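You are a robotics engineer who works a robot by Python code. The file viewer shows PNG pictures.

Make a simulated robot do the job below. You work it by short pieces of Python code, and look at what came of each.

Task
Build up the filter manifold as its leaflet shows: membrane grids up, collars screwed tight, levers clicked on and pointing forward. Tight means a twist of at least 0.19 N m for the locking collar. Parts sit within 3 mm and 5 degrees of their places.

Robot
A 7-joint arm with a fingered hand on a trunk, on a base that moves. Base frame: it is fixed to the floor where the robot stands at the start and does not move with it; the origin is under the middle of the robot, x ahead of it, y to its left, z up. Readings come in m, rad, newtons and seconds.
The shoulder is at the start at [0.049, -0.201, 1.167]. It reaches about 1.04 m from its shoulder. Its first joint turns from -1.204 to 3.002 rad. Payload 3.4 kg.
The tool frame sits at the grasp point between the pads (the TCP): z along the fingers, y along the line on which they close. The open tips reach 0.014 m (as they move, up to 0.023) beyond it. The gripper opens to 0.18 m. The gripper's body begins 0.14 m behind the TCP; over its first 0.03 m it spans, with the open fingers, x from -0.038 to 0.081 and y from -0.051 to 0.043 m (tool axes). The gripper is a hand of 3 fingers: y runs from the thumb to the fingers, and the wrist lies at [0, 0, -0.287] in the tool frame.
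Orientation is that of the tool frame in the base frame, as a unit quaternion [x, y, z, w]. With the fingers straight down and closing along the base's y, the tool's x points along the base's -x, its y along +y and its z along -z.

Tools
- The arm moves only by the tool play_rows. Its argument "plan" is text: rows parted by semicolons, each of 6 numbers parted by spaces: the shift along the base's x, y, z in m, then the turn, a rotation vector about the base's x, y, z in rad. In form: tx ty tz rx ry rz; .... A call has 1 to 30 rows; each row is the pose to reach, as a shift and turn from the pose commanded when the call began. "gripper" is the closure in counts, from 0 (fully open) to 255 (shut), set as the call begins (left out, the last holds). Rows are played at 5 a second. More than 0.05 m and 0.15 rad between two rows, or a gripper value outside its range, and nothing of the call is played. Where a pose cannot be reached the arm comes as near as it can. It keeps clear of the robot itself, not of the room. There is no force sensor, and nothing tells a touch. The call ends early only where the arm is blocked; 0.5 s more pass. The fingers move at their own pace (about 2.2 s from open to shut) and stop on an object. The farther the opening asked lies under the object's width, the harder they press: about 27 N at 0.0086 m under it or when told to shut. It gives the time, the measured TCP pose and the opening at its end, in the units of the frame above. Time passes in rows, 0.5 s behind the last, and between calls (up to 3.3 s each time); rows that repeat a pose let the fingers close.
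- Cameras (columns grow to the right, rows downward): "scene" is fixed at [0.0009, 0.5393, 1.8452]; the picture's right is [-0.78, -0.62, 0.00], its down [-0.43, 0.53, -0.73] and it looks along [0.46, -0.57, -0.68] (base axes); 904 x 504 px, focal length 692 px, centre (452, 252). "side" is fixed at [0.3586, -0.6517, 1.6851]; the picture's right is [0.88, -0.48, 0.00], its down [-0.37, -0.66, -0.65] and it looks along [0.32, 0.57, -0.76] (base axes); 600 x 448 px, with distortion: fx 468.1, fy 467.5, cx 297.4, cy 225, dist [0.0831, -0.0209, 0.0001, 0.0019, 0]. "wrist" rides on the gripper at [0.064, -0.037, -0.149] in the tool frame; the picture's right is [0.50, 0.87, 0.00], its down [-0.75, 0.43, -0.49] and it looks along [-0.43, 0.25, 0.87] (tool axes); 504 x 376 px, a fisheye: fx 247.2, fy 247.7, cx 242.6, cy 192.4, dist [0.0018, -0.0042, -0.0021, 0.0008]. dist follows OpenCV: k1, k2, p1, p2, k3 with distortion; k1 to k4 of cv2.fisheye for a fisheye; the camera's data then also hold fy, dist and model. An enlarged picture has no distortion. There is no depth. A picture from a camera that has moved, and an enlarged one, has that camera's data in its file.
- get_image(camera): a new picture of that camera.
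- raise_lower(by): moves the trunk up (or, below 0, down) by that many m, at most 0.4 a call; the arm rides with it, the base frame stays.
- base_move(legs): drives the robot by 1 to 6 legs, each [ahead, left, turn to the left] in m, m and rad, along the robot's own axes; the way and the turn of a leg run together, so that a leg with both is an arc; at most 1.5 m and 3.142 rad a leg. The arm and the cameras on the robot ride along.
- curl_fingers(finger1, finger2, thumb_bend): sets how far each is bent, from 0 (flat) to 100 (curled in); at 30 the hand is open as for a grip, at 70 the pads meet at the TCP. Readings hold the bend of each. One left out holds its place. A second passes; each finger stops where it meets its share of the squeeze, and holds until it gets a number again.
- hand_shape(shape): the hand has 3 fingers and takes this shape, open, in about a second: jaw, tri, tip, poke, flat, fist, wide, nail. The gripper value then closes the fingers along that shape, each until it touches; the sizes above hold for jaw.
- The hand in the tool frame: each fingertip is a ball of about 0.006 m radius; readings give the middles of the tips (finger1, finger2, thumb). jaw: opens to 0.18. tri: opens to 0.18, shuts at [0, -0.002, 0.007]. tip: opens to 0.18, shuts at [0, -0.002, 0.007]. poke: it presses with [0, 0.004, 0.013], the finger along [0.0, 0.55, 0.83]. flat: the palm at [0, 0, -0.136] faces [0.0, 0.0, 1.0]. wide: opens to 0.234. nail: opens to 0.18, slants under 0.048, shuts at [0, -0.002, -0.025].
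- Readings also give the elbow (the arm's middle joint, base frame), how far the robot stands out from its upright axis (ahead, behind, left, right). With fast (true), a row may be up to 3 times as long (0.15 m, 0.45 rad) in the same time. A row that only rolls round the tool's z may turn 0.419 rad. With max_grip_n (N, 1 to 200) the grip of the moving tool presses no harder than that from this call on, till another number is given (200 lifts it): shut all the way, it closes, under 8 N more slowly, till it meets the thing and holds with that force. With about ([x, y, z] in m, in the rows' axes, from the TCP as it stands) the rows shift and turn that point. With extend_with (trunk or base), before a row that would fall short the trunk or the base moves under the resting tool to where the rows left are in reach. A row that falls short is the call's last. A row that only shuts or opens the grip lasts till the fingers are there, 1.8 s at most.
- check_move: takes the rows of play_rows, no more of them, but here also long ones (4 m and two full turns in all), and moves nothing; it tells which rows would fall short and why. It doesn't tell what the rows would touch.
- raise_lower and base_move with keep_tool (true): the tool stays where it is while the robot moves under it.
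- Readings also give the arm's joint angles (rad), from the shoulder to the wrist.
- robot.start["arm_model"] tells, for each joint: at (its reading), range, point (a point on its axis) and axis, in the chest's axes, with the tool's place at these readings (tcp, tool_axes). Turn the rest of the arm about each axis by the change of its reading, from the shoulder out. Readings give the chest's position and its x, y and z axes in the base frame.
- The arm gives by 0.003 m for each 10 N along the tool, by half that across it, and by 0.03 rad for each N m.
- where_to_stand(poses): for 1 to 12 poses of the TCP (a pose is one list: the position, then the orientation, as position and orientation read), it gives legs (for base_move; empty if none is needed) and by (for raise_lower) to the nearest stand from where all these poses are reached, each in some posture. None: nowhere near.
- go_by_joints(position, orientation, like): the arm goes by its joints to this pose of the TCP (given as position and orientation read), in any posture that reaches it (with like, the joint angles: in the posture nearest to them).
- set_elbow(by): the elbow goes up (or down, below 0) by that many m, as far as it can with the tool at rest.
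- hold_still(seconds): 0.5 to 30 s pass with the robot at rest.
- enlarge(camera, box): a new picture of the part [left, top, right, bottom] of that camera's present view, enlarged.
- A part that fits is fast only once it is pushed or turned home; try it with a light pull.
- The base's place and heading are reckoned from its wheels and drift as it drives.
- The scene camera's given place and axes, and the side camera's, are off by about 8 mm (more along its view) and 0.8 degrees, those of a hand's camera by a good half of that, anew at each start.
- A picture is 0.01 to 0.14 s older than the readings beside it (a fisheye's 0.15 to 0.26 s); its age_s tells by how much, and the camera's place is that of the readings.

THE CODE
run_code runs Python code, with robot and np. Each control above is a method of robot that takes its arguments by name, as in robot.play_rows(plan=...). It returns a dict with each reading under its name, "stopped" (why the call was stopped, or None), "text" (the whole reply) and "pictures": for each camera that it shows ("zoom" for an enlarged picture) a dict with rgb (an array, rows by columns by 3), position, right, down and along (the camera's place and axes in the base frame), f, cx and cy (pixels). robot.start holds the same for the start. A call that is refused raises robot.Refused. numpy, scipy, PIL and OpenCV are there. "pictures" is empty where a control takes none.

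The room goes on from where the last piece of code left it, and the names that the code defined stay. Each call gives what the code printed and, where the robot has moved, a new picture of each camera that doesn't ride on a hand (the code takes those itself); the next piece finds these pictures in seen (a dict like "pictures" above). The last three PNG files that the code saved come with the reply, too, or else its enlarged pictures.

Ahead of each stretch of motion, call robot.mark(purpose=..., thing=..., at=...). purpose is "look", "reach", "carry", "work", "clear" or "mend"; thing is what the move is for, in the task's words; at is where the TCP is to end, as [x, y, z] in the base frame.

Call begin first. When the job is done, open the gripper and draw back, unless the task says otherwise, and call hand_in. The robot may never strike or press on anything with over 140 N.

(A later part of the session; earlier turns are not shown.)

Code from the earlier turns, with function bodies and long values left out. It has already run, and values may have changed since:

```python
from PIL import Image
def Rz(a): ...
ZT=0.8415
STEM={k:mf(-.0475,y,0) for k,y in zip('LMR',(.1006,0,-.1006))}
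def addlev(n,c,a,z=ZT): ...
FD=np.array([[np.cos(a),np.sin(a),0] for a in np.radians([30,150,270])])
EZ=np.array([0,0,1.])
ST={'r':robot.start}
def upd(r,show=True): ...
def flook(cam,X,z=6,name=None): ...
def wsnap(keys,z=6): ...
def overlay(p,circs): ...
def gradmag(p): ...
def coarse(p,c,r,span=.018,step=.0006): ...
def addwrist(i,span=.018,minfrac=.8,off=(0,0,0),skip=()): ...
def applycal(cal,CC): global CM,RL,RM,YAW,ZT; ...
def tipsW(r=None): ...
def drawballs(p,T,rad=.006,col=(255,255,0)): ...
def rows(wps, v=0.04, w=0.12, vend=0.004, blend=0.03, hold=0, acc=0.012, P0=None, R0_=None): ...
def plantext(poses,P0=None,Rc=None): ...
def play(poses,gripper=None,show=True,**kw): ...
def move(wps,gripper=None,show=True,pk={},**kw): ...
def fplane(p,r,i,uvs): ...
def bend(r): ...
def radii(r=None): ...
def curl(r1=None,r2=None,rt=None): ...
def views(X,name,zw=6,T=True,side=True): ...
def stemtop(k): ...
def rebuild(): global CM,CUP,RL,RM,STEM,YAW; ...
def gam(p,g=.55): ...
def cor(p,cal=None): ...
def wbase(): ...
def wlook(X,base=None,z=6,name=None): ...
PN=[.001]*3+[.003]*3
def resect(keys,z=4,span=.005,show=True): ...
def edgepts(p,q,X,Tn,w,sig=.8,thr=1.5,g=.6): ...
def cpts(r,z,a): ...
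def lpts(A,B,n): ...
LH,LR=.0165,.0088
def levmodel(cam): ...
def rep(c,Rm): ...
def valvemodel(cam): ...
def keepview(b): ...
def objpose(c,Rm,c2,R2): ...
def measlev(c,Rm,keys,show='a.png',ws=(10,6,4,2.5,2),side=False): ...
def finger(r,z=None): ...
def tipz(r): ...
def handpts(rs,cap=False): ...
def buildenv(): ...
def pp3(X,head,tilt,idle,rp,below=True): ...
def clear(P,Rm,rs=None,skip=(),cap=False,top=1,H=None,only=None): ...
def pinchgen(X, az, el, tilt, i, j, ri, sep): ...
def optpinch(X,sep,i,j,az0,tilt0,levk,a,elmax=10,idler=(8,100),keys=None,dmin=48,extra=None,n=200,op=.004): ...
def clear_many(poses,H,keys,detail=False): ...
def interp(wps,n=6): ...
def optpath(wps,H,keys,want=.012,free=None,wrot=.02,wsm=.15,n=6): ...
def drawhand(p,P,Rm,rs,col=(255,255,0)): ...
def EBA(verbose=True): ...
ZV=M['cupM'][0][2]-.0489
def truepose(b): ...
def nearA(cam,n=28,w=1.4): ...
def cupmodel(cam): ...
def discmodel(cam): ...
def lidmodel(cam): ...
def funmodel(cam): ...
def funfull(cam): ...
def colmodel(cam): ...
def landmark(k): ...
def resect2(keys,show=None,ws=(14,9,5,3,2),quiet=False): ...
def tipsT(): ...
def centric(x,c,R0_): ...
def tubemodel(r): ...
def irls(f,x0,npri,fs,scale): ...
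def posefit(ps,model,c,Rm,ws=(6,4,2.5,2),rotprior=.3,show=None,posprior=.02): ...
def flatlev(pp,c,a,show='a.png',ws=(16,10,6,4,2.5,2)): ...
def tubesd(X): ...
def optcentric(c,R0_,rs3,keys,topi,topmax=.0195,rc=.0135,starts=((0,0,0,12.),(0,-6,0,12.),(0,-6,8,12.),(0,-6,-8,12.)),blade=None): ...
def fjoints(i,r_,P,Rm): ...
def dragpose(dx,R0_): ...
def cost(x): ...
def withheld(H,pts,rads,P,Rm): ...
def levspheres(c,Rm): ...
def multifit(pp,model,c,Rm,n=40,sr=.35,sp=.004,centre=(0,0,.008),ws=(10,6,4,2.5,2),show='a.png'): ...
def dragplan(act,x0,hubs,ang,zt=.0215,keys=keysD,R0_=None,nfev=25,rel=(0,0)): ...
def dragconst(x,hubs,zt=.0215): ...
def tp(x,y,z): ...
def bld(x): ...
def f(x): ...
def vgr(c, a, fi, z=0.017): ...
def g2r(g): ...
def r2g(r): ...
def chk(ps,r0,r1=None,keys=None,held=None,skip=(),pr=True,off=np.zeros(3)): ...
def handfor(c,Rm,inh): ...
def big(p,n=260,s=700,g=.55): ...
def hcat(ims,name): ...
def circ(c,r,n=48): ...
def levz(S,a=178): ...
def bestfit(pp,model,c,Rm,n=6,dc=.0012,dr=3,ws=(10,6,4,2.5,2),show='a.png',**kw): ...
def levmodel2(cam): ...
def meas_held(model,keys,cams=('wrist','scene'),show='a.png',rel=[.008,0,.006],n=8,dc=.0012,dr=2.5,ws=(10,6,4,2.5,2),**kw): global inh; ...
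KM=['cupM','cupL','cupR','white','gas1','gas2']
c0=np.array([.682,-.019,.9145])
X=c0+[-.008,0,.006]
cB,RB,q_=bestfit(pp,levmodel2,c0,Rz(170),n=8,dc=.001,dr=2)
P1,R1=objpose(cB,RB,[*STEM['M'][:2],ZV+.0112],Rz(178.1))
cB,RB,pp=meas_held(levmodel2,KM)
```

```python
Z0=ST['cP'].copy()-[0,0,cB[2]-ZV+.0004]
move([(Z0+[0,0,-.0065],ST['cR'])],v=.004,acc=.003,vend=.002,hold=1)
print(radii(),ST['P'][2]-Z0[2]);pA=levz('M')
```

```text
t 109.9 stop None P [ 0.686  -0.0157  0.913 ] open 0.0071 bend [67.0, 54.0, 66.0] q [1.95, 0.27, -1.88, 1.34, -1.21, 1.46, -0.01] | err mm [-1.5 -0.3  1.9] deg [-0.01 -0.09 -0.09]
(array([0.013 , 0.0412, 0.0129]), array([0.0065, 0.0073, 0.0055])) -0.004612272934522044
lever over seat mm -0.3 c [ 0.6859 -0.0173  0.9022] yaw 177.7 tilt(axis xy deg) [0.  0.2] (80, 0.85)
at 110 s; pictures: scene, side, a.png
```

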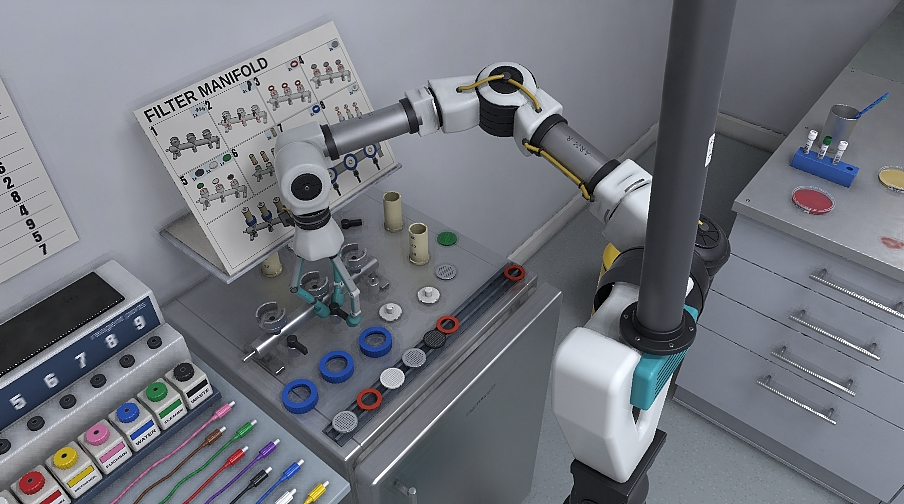

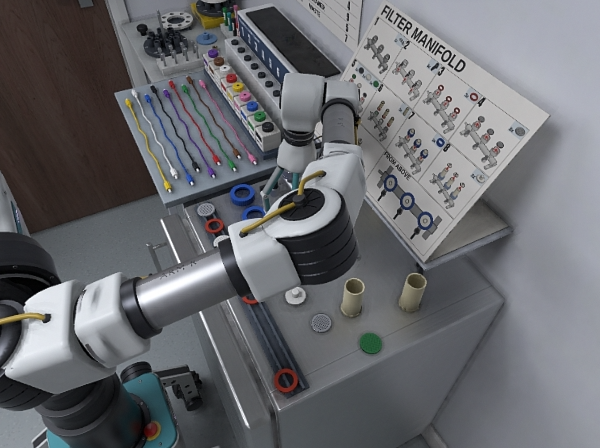

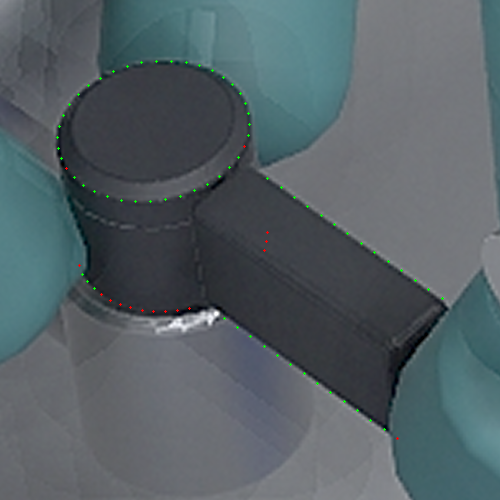

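```python
move([(np.array([ST['cP'][0],ST['cP'][1],.9168]),ST['cR'])],v=.003,acc=.003,vend=.002,hold=1)
print(radii());pA=levz('M')
```

```text
t 111.1 stop None P [ 0.6872 -0.0143  0.9172] open 0.0061 bend [67.0, 55.0, 68.0] q [1.95, 0.27, -1.88, 1.34, -1.21, 1.45, -0.01] | err mm [-0.3  1.1  0.4] deg [-0.01 -0.09 -0.09]
(array([0.0136, 0.0404, 0.0114]), array([0.0066, 0.0063, 0.0069]))
lever over seat mm 2.5 c [ 0.686  -0.0171  0.905 ] yaw -179.0 tilt(axis xy deg) [0.9 2.1] (79, 0.96)
at 111 s; pictures: scene, side, a.png
```

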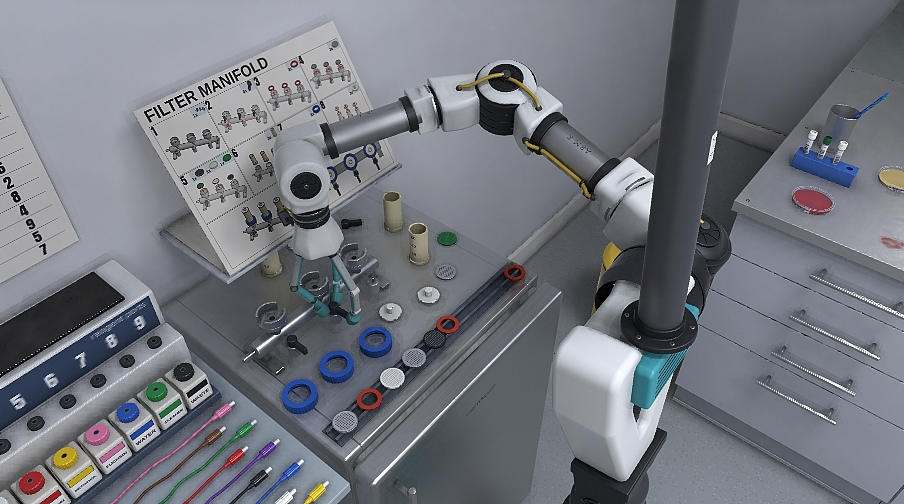

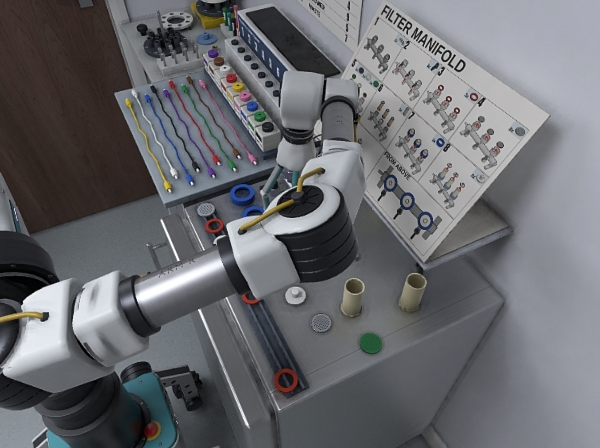

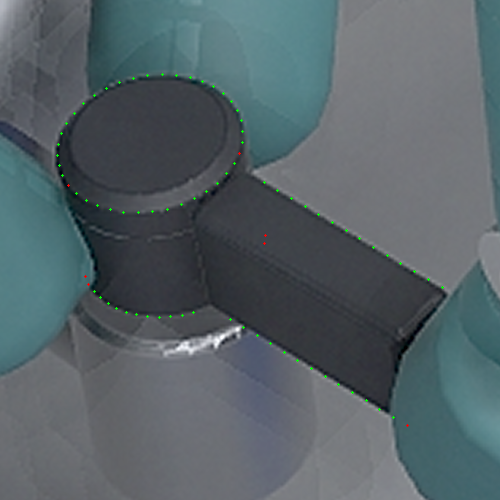

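```python
robot.mark(purpose='mend',thing='second lever (not clicked): press it home from above',at=[float(STEM['M'][0]),float(STEM['M'][1]),.932])
curl(.020,.048,.020)
off=ST['tP']-ST['cP'];off=np.array([.0003,-.0015,-.0002])
Pt,Rt=vgr(STEM['M'],178.1,1,z=ZV-ZT+.039)
move([(ST['cP']+[0,0,.012],ST['cR']),(Pt-off,Rt)],v=.012,acc=.008,vend=.006)
play([(Pt-off,Rt)]*4,gripper=255)
resect2(KM);print(ST['r']['fingertips'],tipsT()-[*STEM['M'][:2],ZV])
ps=views(np.array([*STEM['M'][:2],ZV+.015]),'b.png',zw=5);pA=levz('M')
```

```text
t 112.2 stop None P [ 0.6867 -0.0148  0.9177] open 0.0205 bend [64.0, 51.0, 64.0] q [1.95, 0.27, -1.88, 1.34, -1.21, 1.45, -0.01] | err mm [-0.8  0.6  0.9] deg [-0.01 -0.09  0.02]
{'finger1': 64.0, 'finger2': 51.5, 'thumb_bend': 64.0} (array([0.021 , 0.0492, 0.0204]), array([0.007 , 0.0071, 0.0074]))
t 113.3 stop None P [ 0.686  -0.0152  0.9423] open 0.0201 bend [64.0, 51.0, 64.0] q [2.0, 0.3, -1.86, 1.41, -1.23, 1.44, 0.04] | err mm [0.4 0.5 0.6] deg [ 0.25  0.05 -0.15]
t 116.5 stop None P [ 0.6859 -0.0153  0.9422] open 0.0 bend [70.0, 70.0, 70.0] q [2.0, 0.3, -1.86, 1.41, -1.24, 1.44, 0.04] | err mm [0.3 0.4 0.5] deg [ 0.03  0.11 -0.15]
resect ['cupM 46/68', 'cupL 56/68', 'cupR 60/68', 'white 36/48', 'gas1 47/48', 'gas2 27/48'] true-cmd mm [ 1.2 -1.9  0.1] deg [-0.1   0.25 -0.06] true-read [ 0.9 -2.3 -0.5]
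[[0.0054, 0.0047, 0.0078], [-0.0057, 0.0033, 0.0082], [-0.0005, -0.0053, 0.0076]] [[ 0.003  -0.0072  0.0315]
 [-0.0057 -0.0002  0.0311]
 [ 0.0032  0.0044  0.0317]]
lever over seat mm 1.6 c [ 0.6858 -0.0174  0.9041] yaw 176.4 tilt(axis xy deg) [-1.8  1.6] (48, 0.88)
at 117 s; pictures: scene, side, b.png, a.png
```

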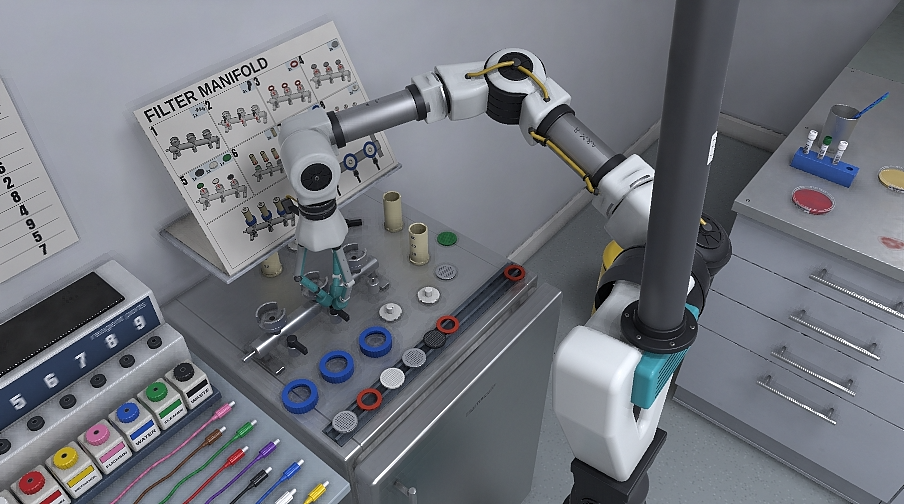

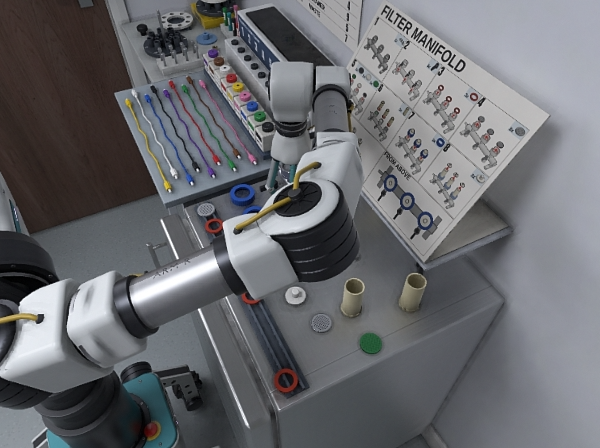

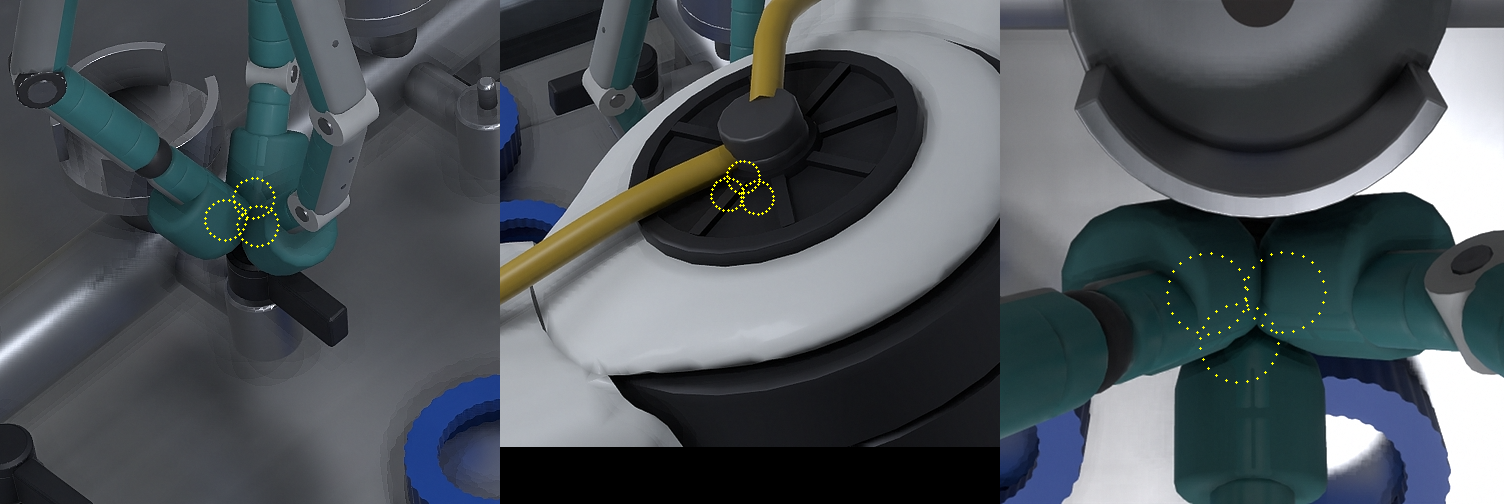

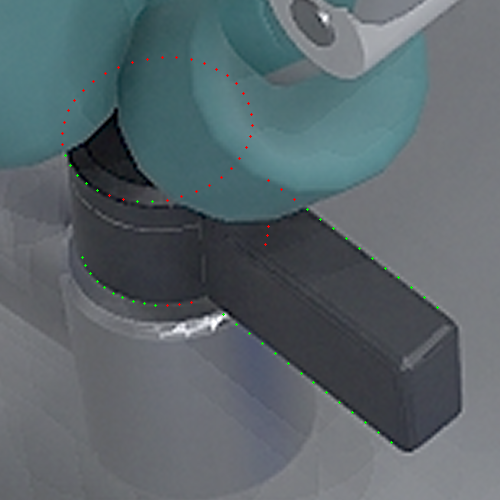

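```python
robot.mark(purpose='work',thing='second lever, press it home',at=[float(v) for v in ST['cP']+[0,.0015,-.0093]])
Z0=ST['cP']+[0,.0015,-.0093]
move([(Z0+[0,0,.003],ST['cR']),(Z0+[0,0,-.010],ST['cR'])],v=.004,acc=.004,vend=.002,blend=.002,hold=0)
print(ST['r']['fingertips']);pA=levz('M')
move([(Z0+[0,0,.007],ST['cR'])],v=.008,acc=.006,vend=.004,hold=0)
pB=levz('M');hcat([big(pA,200),big(pB,200)],'b.png')
```

```text
t 118.4 stop None P [ 0.6813 -0.0109  0.9258] open 0.0 bend [83.0, 81.0, 76.0] q [1.98, 0.29, -1.87, 1.43, -1.25, 1.41, 0.04] | err mm [-4.3  3.3  3.4] deg [-0.03 -0.11  0.32]
[[-0.0386, -0.0057, -0.0123], [0.0191, -0.0228, -0.008], [0.0002, 0.0234, -0.0045]]
lever over seat mm 1.6 c [ 0.686  -0.0172  0.9041] yaw 175.7 tilt(axis xy deg) [-0.2  0.4] (27, 0.78)
t 119.9 stop None P [ 0.6809 -0.0117  0.9384] open 0.0 bend [83.0, 80.0, 76.0] q [1.99, 0.29, -1.86, 1.41, -1.24, 1.44, 0.04] | err mm [-4.7  2.5 -1. ] deg [-0.09  0.5   0.47]
lever over seat mm 1.1 c [ 0.6858 -0.0174  0.9036] yaw 176.3 tilt(axis xy deg) [-0.8  0.4] (28, 0.93)
at 120 s; pictures: scene, side, a.png, b.png
```

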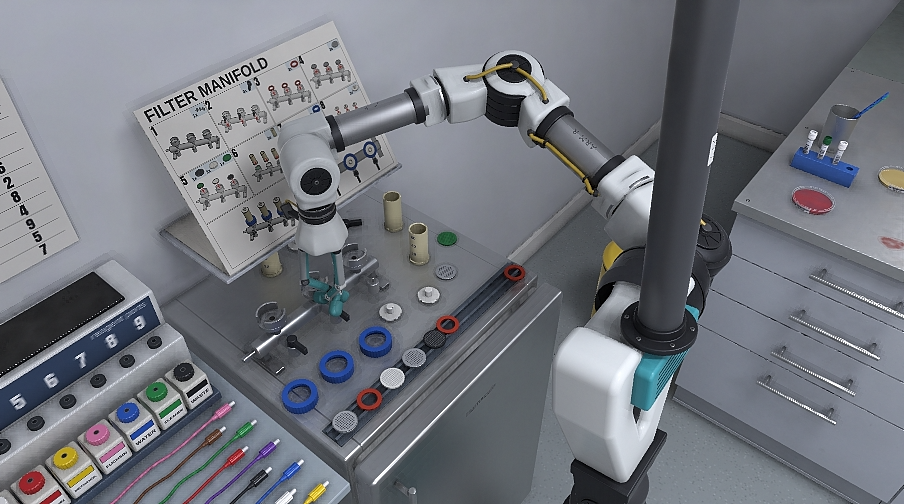

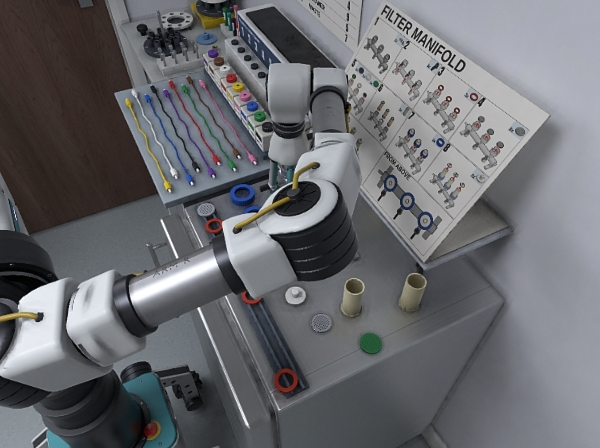

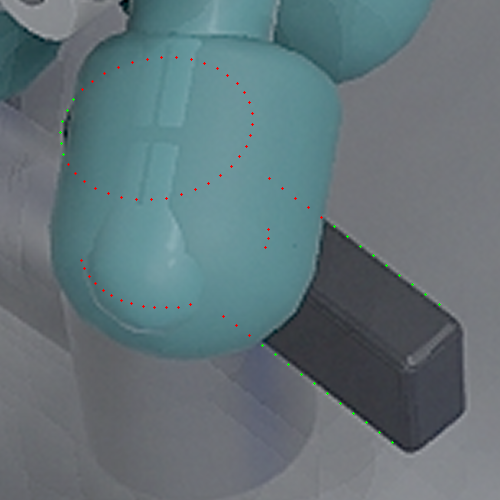

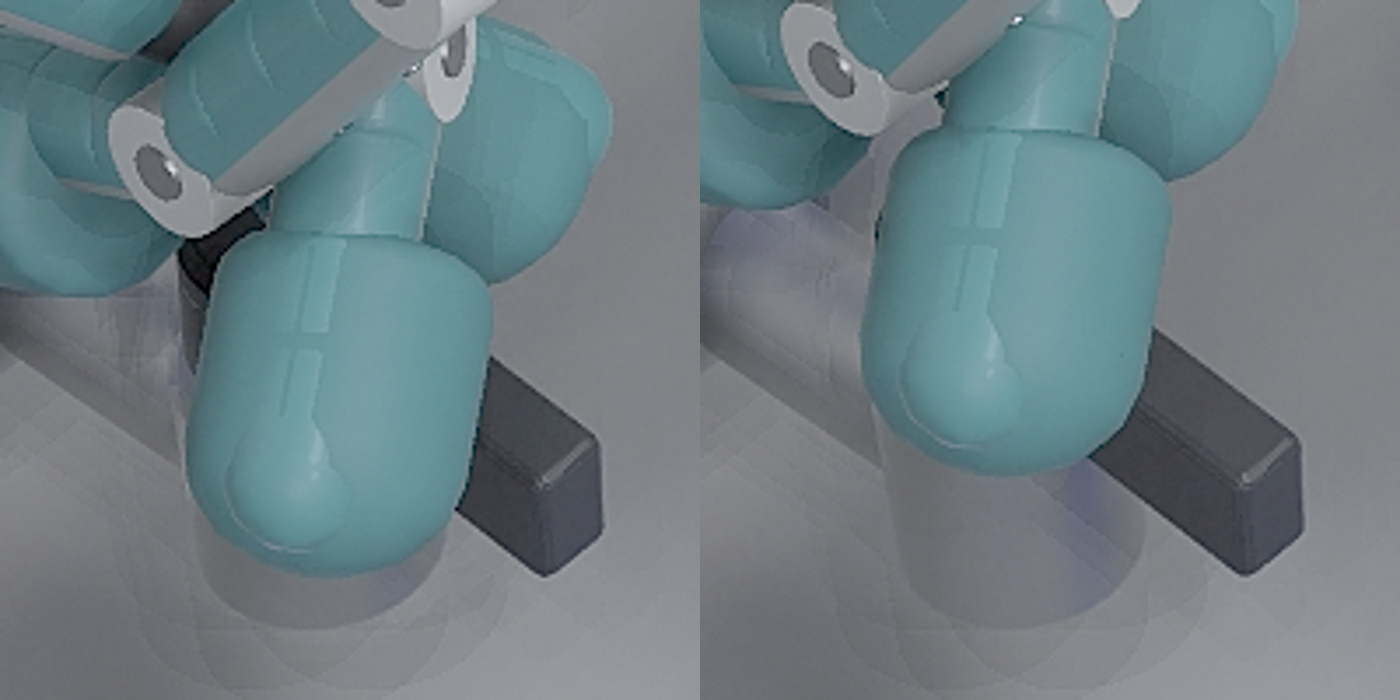

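```python
print(ST['r']['text'])
resect2(KM,show='c.png')
X=np.array([*STEM['M'][:2],ZV+.04]);ps=views(X,'b.png',zw=2.5)
Image.fromarray(gam(wbase(),.7)).resize((1008,752)).save('a.png')
```

```text
t: 119.9
position: [0.6809, -0.0117, 0.9384]
orientation: [0.963, -0.271, -0.004, 0.002]
opening: 0.0
shape: jaw
bend: [83.0, 80.0, 76.0]
fingertips: [[-0.0386, -0.0057, -0.0123], [0.0181, -0.0227, -0.0052], [0.0002, 0.0234, -0.0045]]
joint angles: [1.988, 0.291, -1.859, 1.414, -1.239, 1.436, 0.035]
elbow: [0.5392, -0.3341, 1.2663]
joints allow a turn about the tool's z of: [3.316, -2.967]
trunk travel left (down, up): [-0.266, 0.276]
robot x, y, heading: [0.1246, -0.0561, 0.003]
stands out: [0.668, 0.285, 0.265, 0.362]
chest position: [0.159, -0.0553, 1.16]
chest axes: [[0.9941, 0.0012, -0.1083], [-0.0011, 1.0, 0.0008], [0.1083, -0.0007, 0.9941]]
resect ['cupM 52/68', 'cupL 58/68', 'cupR 58/68', 'white 21/48', 'gas1 23/48', 'gas2 20/48'] true-cmd mm [-3.8  1.3 -0.7] deg [-0.14  0.72  0.67] true-read [ 0.9 -1.2  0.3]
at 125 s; pictures: c.png, b.png, a.png
```

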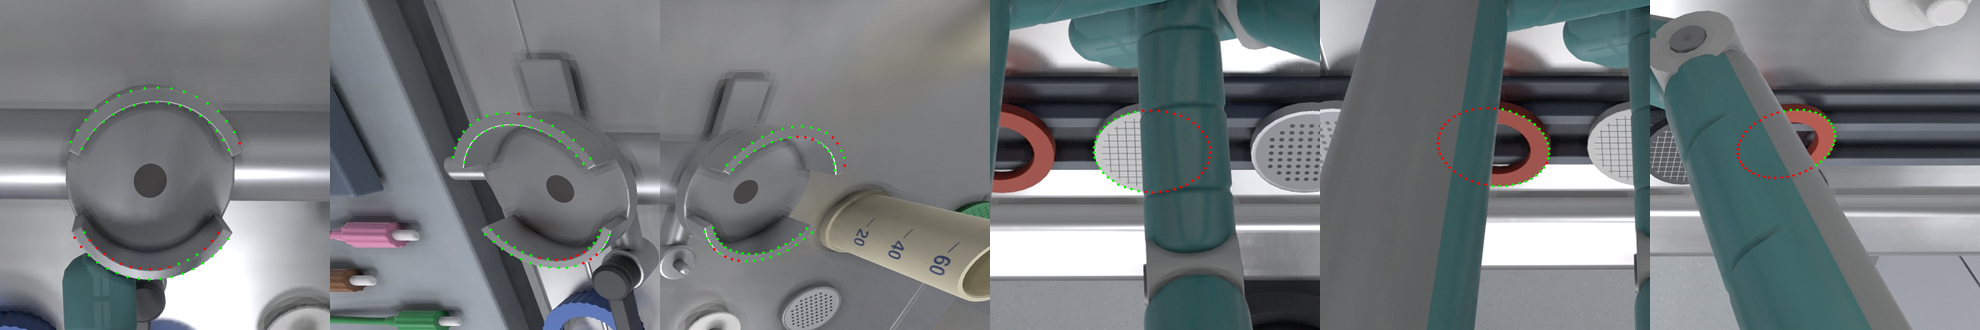

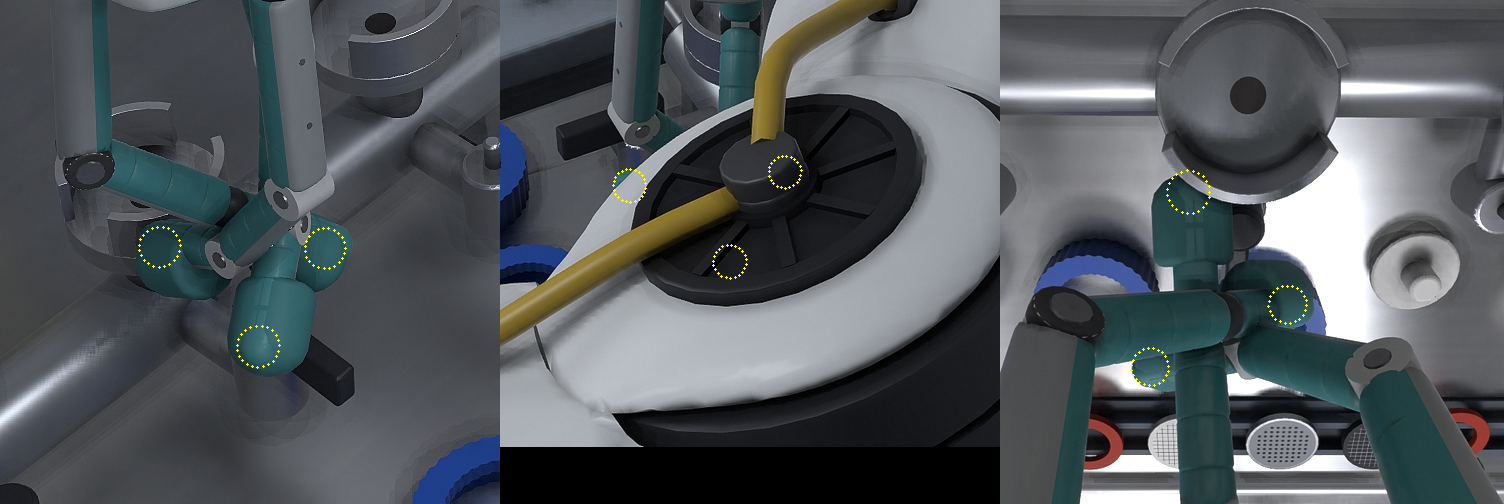

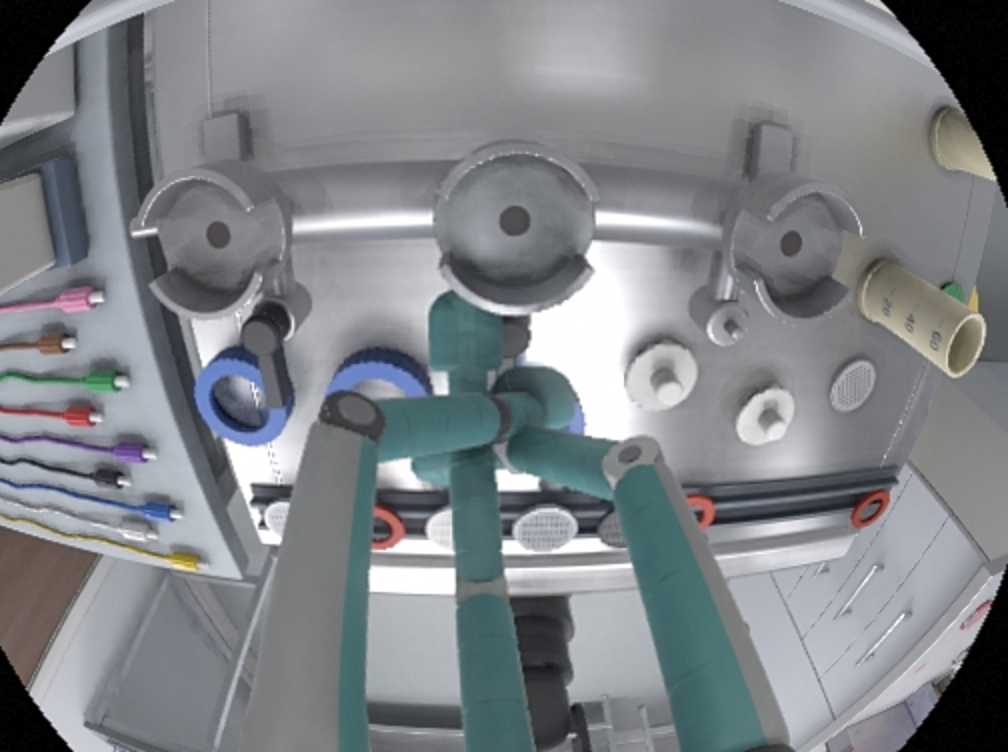

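```python
robot.mark(purpose='mend',thing='crossed fingers: back off and open them',at=[.675,-.03,.96])
Pt,Rt=vgr(STEM['M'],178.1,1,z=ZV-ZT+.05)
dT=Rt@FD[2];print(dT)
ps_=rows([(np.array([.678,-.013,.948]),Rt),(np.array([.675,-.022,.96]),Rt)],v=.008,acc=.006,vend=.003,hold=3)
play(ps_,gripper=r2g(.026));print(ST['r']['fingertips'],radii())
pB=levz('M');resect2(KM);ps=views(np.array([*STEM['M'][:2],ZV+.03]),'b.png',zw=3)
```

```text
[0.5284 0.849  0.    ]
t 126.8 stop None P [ 0.675  -0.0227  0.9611] open 0.0497 bend [59.0, 59.0, 59.0] q [2.03, 0.32, -1.86, 1.45, -1.22, 1.45, 0.05] | err mm [ 0.  -0.7  1.1] deg [ 0.06  0.22 -0.26]
[[0.027, 0.0159, 0.007], [-0.0266, 0.0165, 0.0072], [0.0002, -0.0301, 0.0068]] (array([0.0313, 0.0313, 0.0301]), array([0.007 , 0.0072, 0.0068]))
lever over seat mm 1.7 c [ 0.6858 -0.0174  0.9042] yaw 177.3 tilt(axis xy deg) [-3.3  0.7] (81, 0.94)
resect ['cupM 53/68', 'cupL 61/68', 'cupR 63/68', 'white 48/48', 'gas1 48/48', 'gas2 48/48'] true-cmd mm [ 1.9 -1.2  2.1] deg [ 0.1   0.41 -0.12] true-read [ 1.9 -0.5  1. ]
at 127 s; pictures: scene, side, a.png, b.png
```

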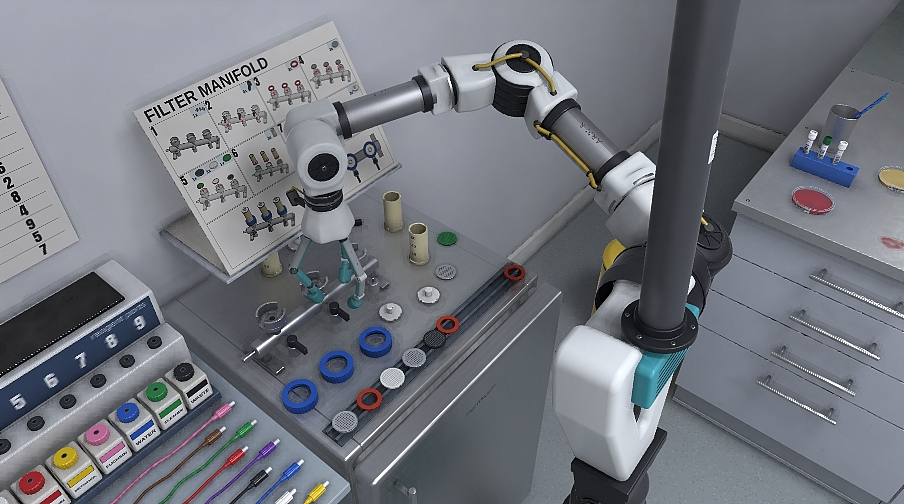

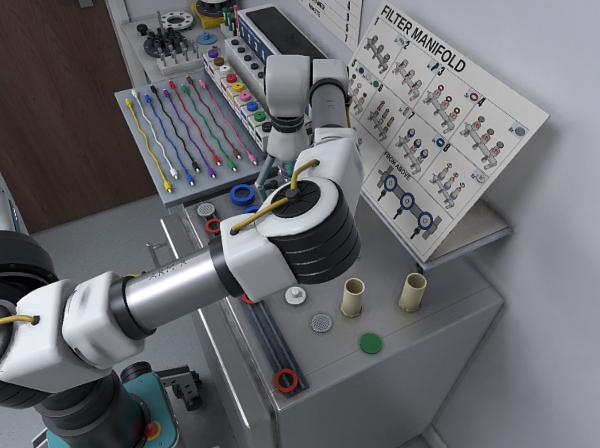

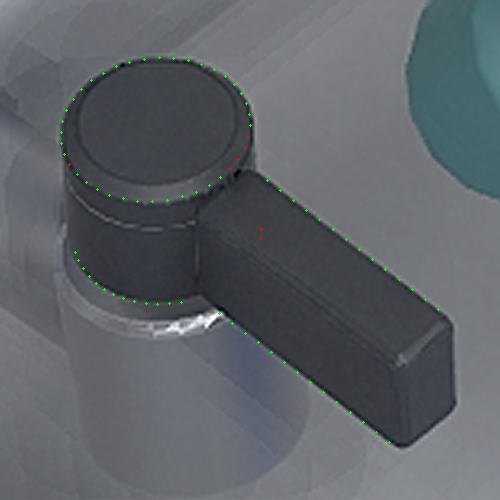

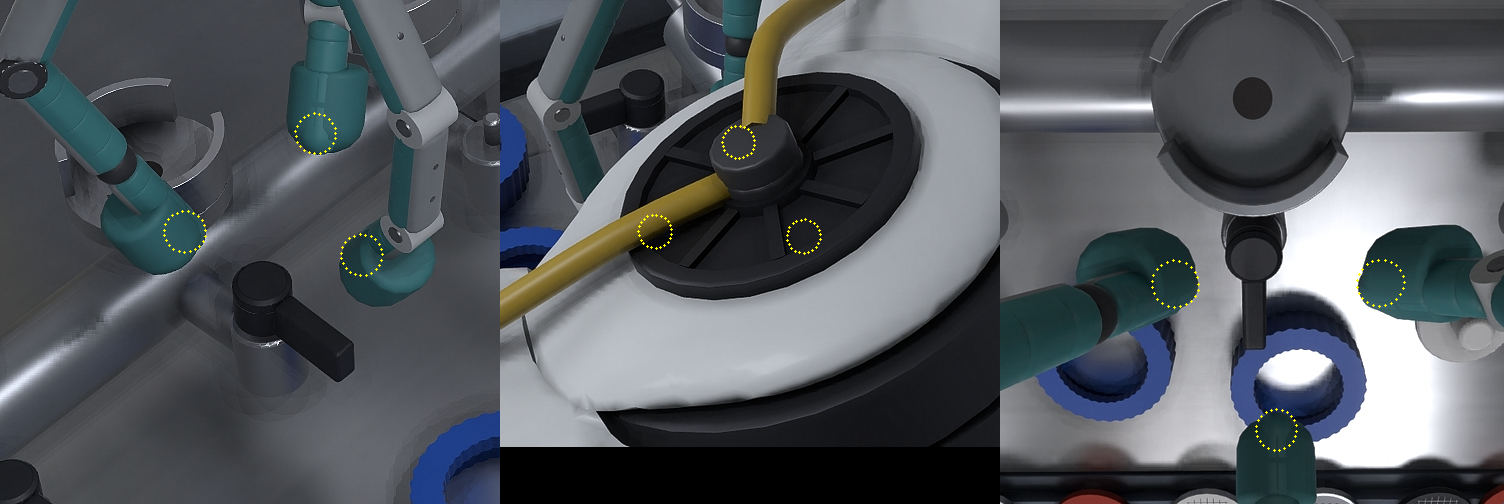

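```python
off=ST['tP']-ST['cP'];tt=FD[2]*.0305+EZ*.007
hubtop=np.array([*STEM['M'][:2],ZV-.0004+LH+.006])+dT*.001
Z0=hubtop-Rt@tt-off*[1,1,.3]
print(clear(Z0+off-[0,0,.008],Rt,[.031]*3,skip=('levB',),top=3))
robot.mark(purpose='work',thing='second lever, press it home with the thumb',at=[float(v) for v in Z0])
move([(Z0+[0,0,.012],Rt),(Z0+[0,0,.002],Rt),(Z0+[0,0,-.005],Rt)],v=.008,acc=.005,vend=.002,blend=.005)
print(ST['r']['fingertips'],tipsW()[2]-hubtop);pA=levz('M')
ps=views(np.array([*STEM['M'][:2],ZV+.02]),'b.png',zw=4)
```

```text
[(0.00784, 'cupM', 'f2b'), (0.00894, 'cupR', 'f0b'), (0.00982, 'valveM', 'f2c')]
t 128.4 stop None P [ 0.6689 -0.0406  0.9308] open 0.0501 bend [59.0, 59.0, 59.0] q [2.0, 0.37, -1.88, 1.52, -1.26, 1.4, 0.07] | err mm [0.4 0.5 4.9] deg [ 0.41 -0.24 -0.26]
[[0.027, 0.0159, 0.007], [-0.0266, 0.0165, 0.0072], [-0.0002, -0.03, 0.007]] [-0.0017  0.0013 -0.0005]
lever over seat mm -0.2 c [ 0.6859 -0.0173  0.9023] yaw 178.4 tilt(axis xy deg) [-0.   0.2] (58, 0.83)
at 128 s; pictures: scene, side, a.png, b.png
```

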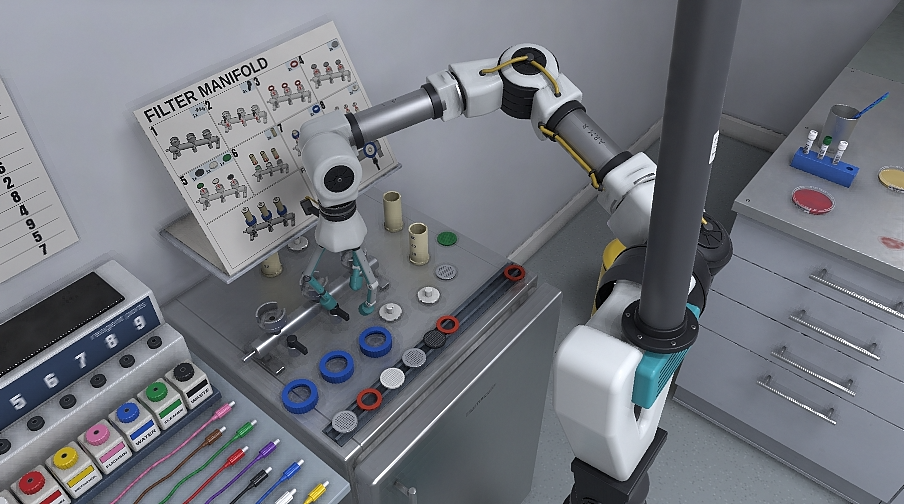

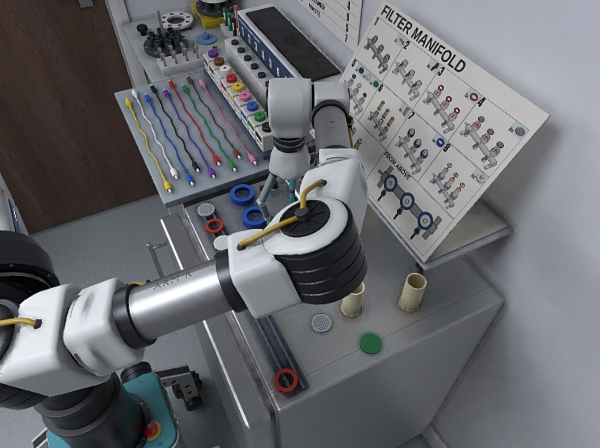

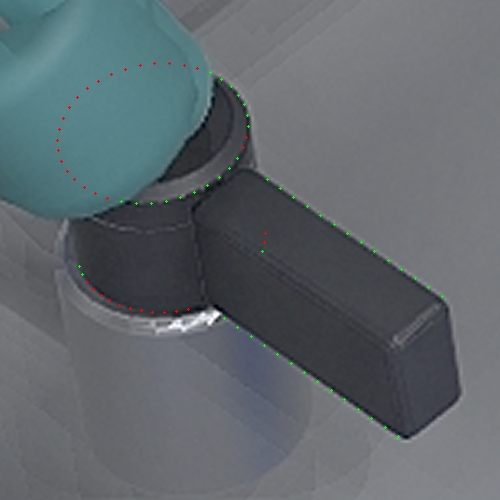

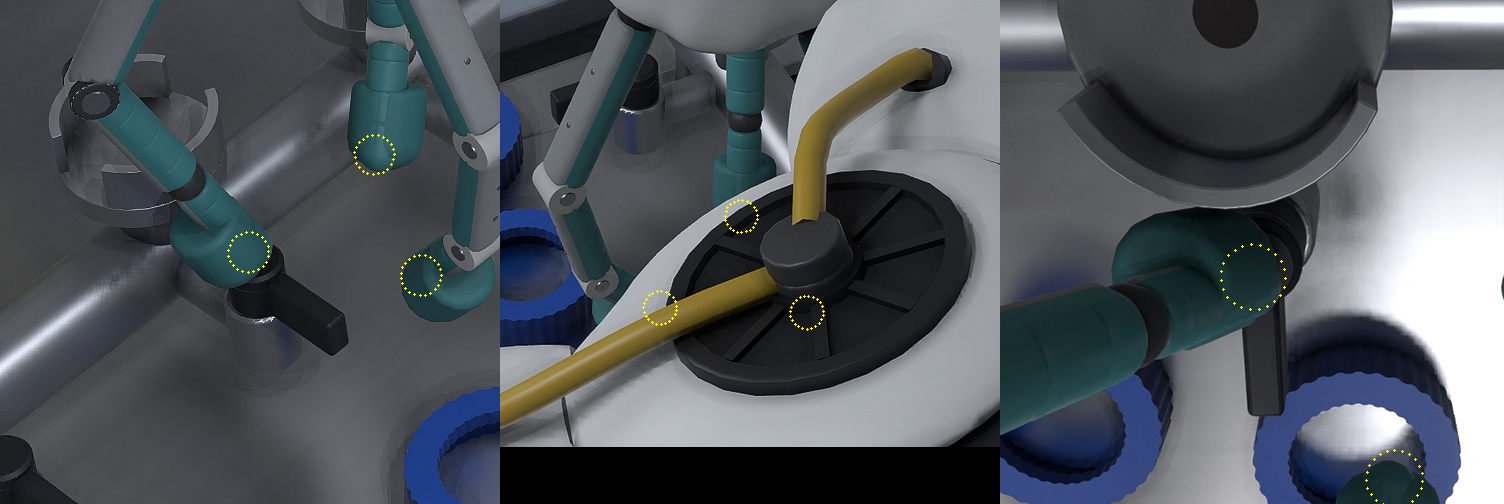

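```python
move([(Z0+[0,0,-.0095],Rt)],v=.003,acc=.003,vend=.002)
print(ST['r']['fingertips'],tipsW()[2]-hubtop);pA=levz('M')
move([(Z0+[0,0,.009],Rt)],v=.008,acc=.006,vend=.004,hold=0)
pB=levz('M');hcat([big(pA,200),big(pB,200)],'b.png')
```

```text
t 129.1 stop None P [ 0.6692 -0.0396  0.9311] open 0.0495 bend [59.0, 59.0, 59.0] q [2.0, 0.38, -1.87, 1.53, -1.27, 1.39, 0.07] | err mm [0.7 1.5 9.7] deg [ 1.09 -0.79 -0.37]
[[0.027, 0.0159, 0.007], [-0.0266, 0.0165, 0.0072], [-0.0002, -0.03, 0.007]] [-0.0013  0.0024  0.0003]
lever over seat mm -0.2 c [ 0.6859 -0.0173  0.9023] yaw 178.4 tilt(axis xy deg) [-0.   0.3] (58, 0.83)
t 130.7 stop None P [ 0.6692 -0.0409  0.9413] open 0.0491 bend [59.0, 59.0, 59.0] q [2.01, 0.37, -1.87, 1.51, -1.25, 1.43, 0.06] | err mm [0.7 0.2 1.4] deg [ 0.03  0.11 -0.15]
lever over seat mm -0.2 c [ 0.6859 -0.0173  0.9022] yaw 178.3 tilt(axis xy deg) [0.2 0.1] (66, 0.82)
at 131 s; pictures: scene, side, a.png, b.png
```

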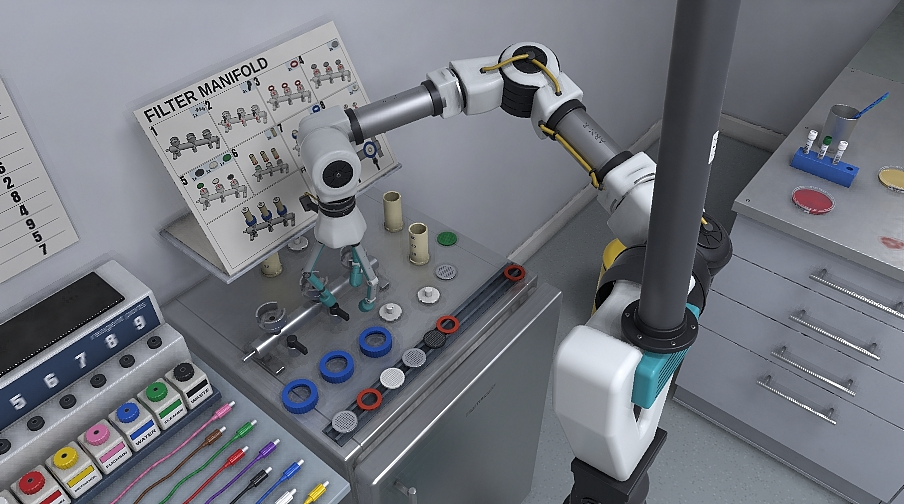

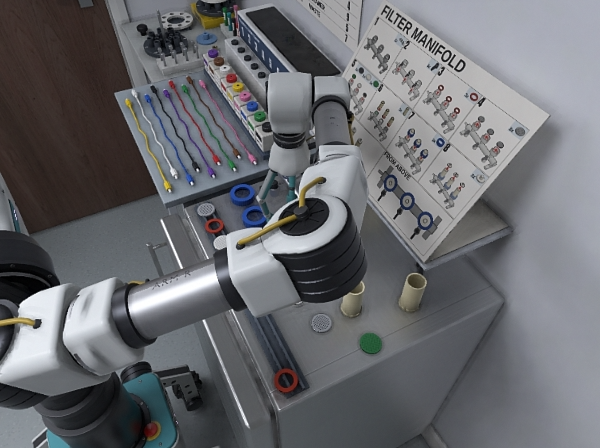

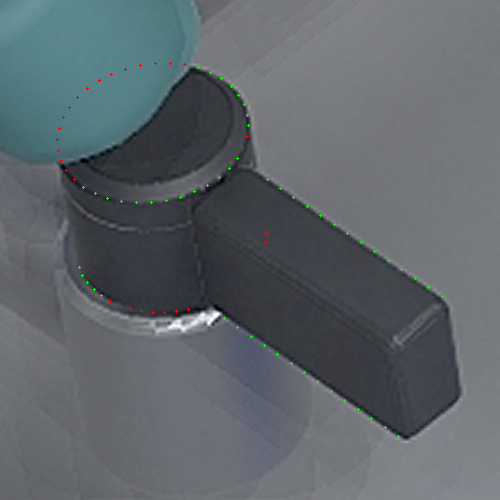

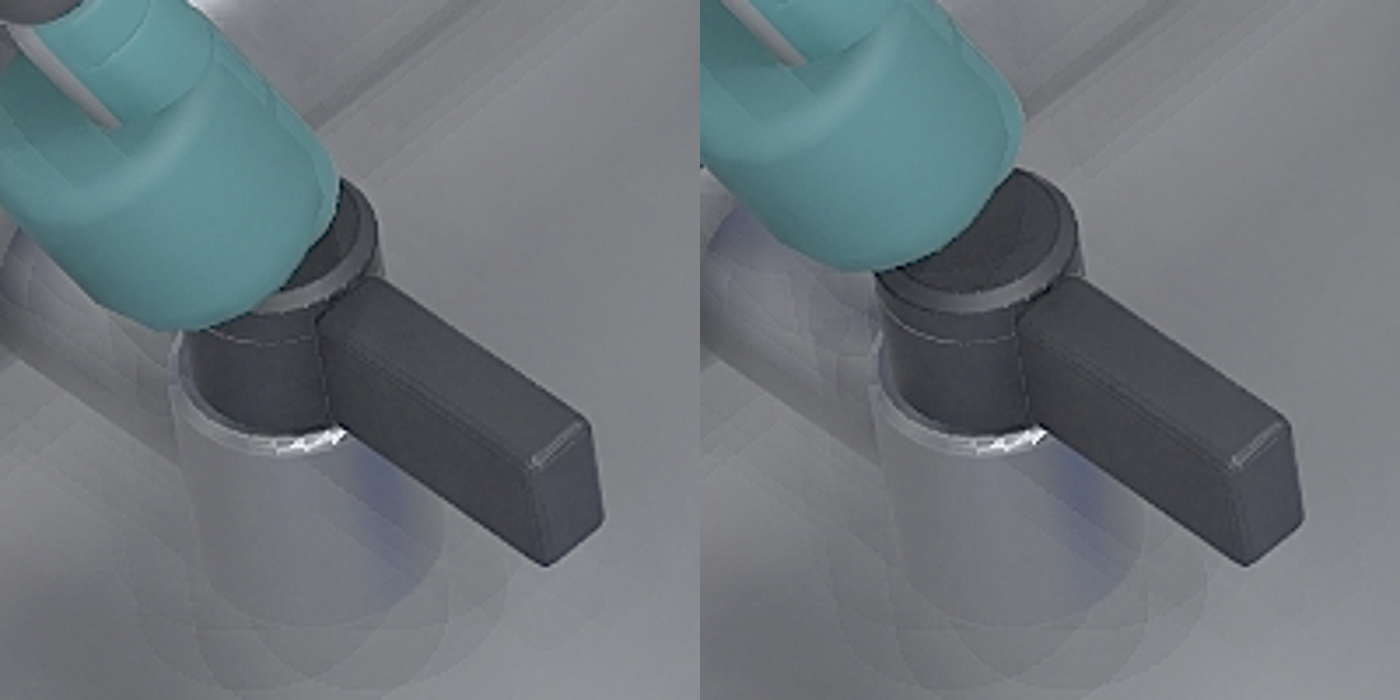

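```python
off=np.array([.0012,-.0012,.0003])
Pg,Rg=vgr(STEM['M'],178.1,1,z=ZV-ZT+.0155);addlev('levB',STEM['M'],178.3,ZV)
ps_=rows([(Pg-off+[-.002,-.002,.022],Rg),(Pg-off,Rg)],v=.012,acc=.006,vend=.003,blend=.008)
chk(ps_,.031,.048,off=off)
robot.mark(purpose='work',thing='second lever, try it with a light pull',at=[float(v) for v in Pg])
play(ps_,gripper=119,max_grip_n=10)
curl(.0115,.0385,.0115);print(ST['r']['fingertips']);z1=ST['P'][2]
move([(ST['cP']+[0,0,.004],Rg)],v=.002,acc=.002,vend=.002,hold=1)
print(ST['r']['fingertips'],ST['P'][2]-z1);pA=levz('M');ps=views(np.array([*STEM['M'][:2],ZV+.01]),'b.png',zw=4)
```

```text
9 cupR f0c | 10 cupM f2c | 13 cupR f0b | 8 levB f1c | 7 levB f1c | 6 levB f1c
t 132.2 stop None P [ 0.6849 -0.0163  0.918 ] open 0.0968 bend [49.0, 49.0, 49.0] q [1.96, 0.3, -1.87, 1.42, -1.27, 1.41, 0.05] | err mm [ 0.2 -0.3  0.3] deg [ 0.06  0.22 -0.15]
t 133.6 stop None P [ 0.6849 -0.0165  0.9181] open 0.0289 bend [61.0, 55.0, 63.0] q [1.96, 0.3, -1.87, 1.42, -1.27, 1.41, 0.05] | err mm [ 0.2 -0.5  0.4] deg [ 0.06  0.22 -0.15]
{'finger1': 67.8, 'finger2': 55.8, 'thumb_bend': 67.8} (array([0.0266, 0.0403, 0.0242]), array([0.0083, 0.007 , 0.0083]))
[[0.0234, 0.0126, 0.0083], [-0.0349, 0.0202, 0.007], [0.0, -0.0242, 0.0083]]
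t 135.0 stop None P [ 0.6878 -0.015   0.9197] open 0.0088 bend [67.0, 55.0, 67.0] q [1.96, 0.3, -1.87, 1.42, -1.26, 1.41, 0.05] | err mm [ 3.1  1.  -2. ] deg [ 0.03  0.11 -0.15]
[[0.0121, 0.0062, 0.0065], [-0.0351, 0.0201, 0.0071], [0.0004, -0.013, 0.0067]] 0.0015999999999999348
lever over seat mm -0.2 c [ 0.6859 -0.0173  0.9023] yaw 178.3 tilt(axis xy deg) [0. 0.] (78, 0.86)
at 135 s; pictures: scene, side, a.png, b.png
```

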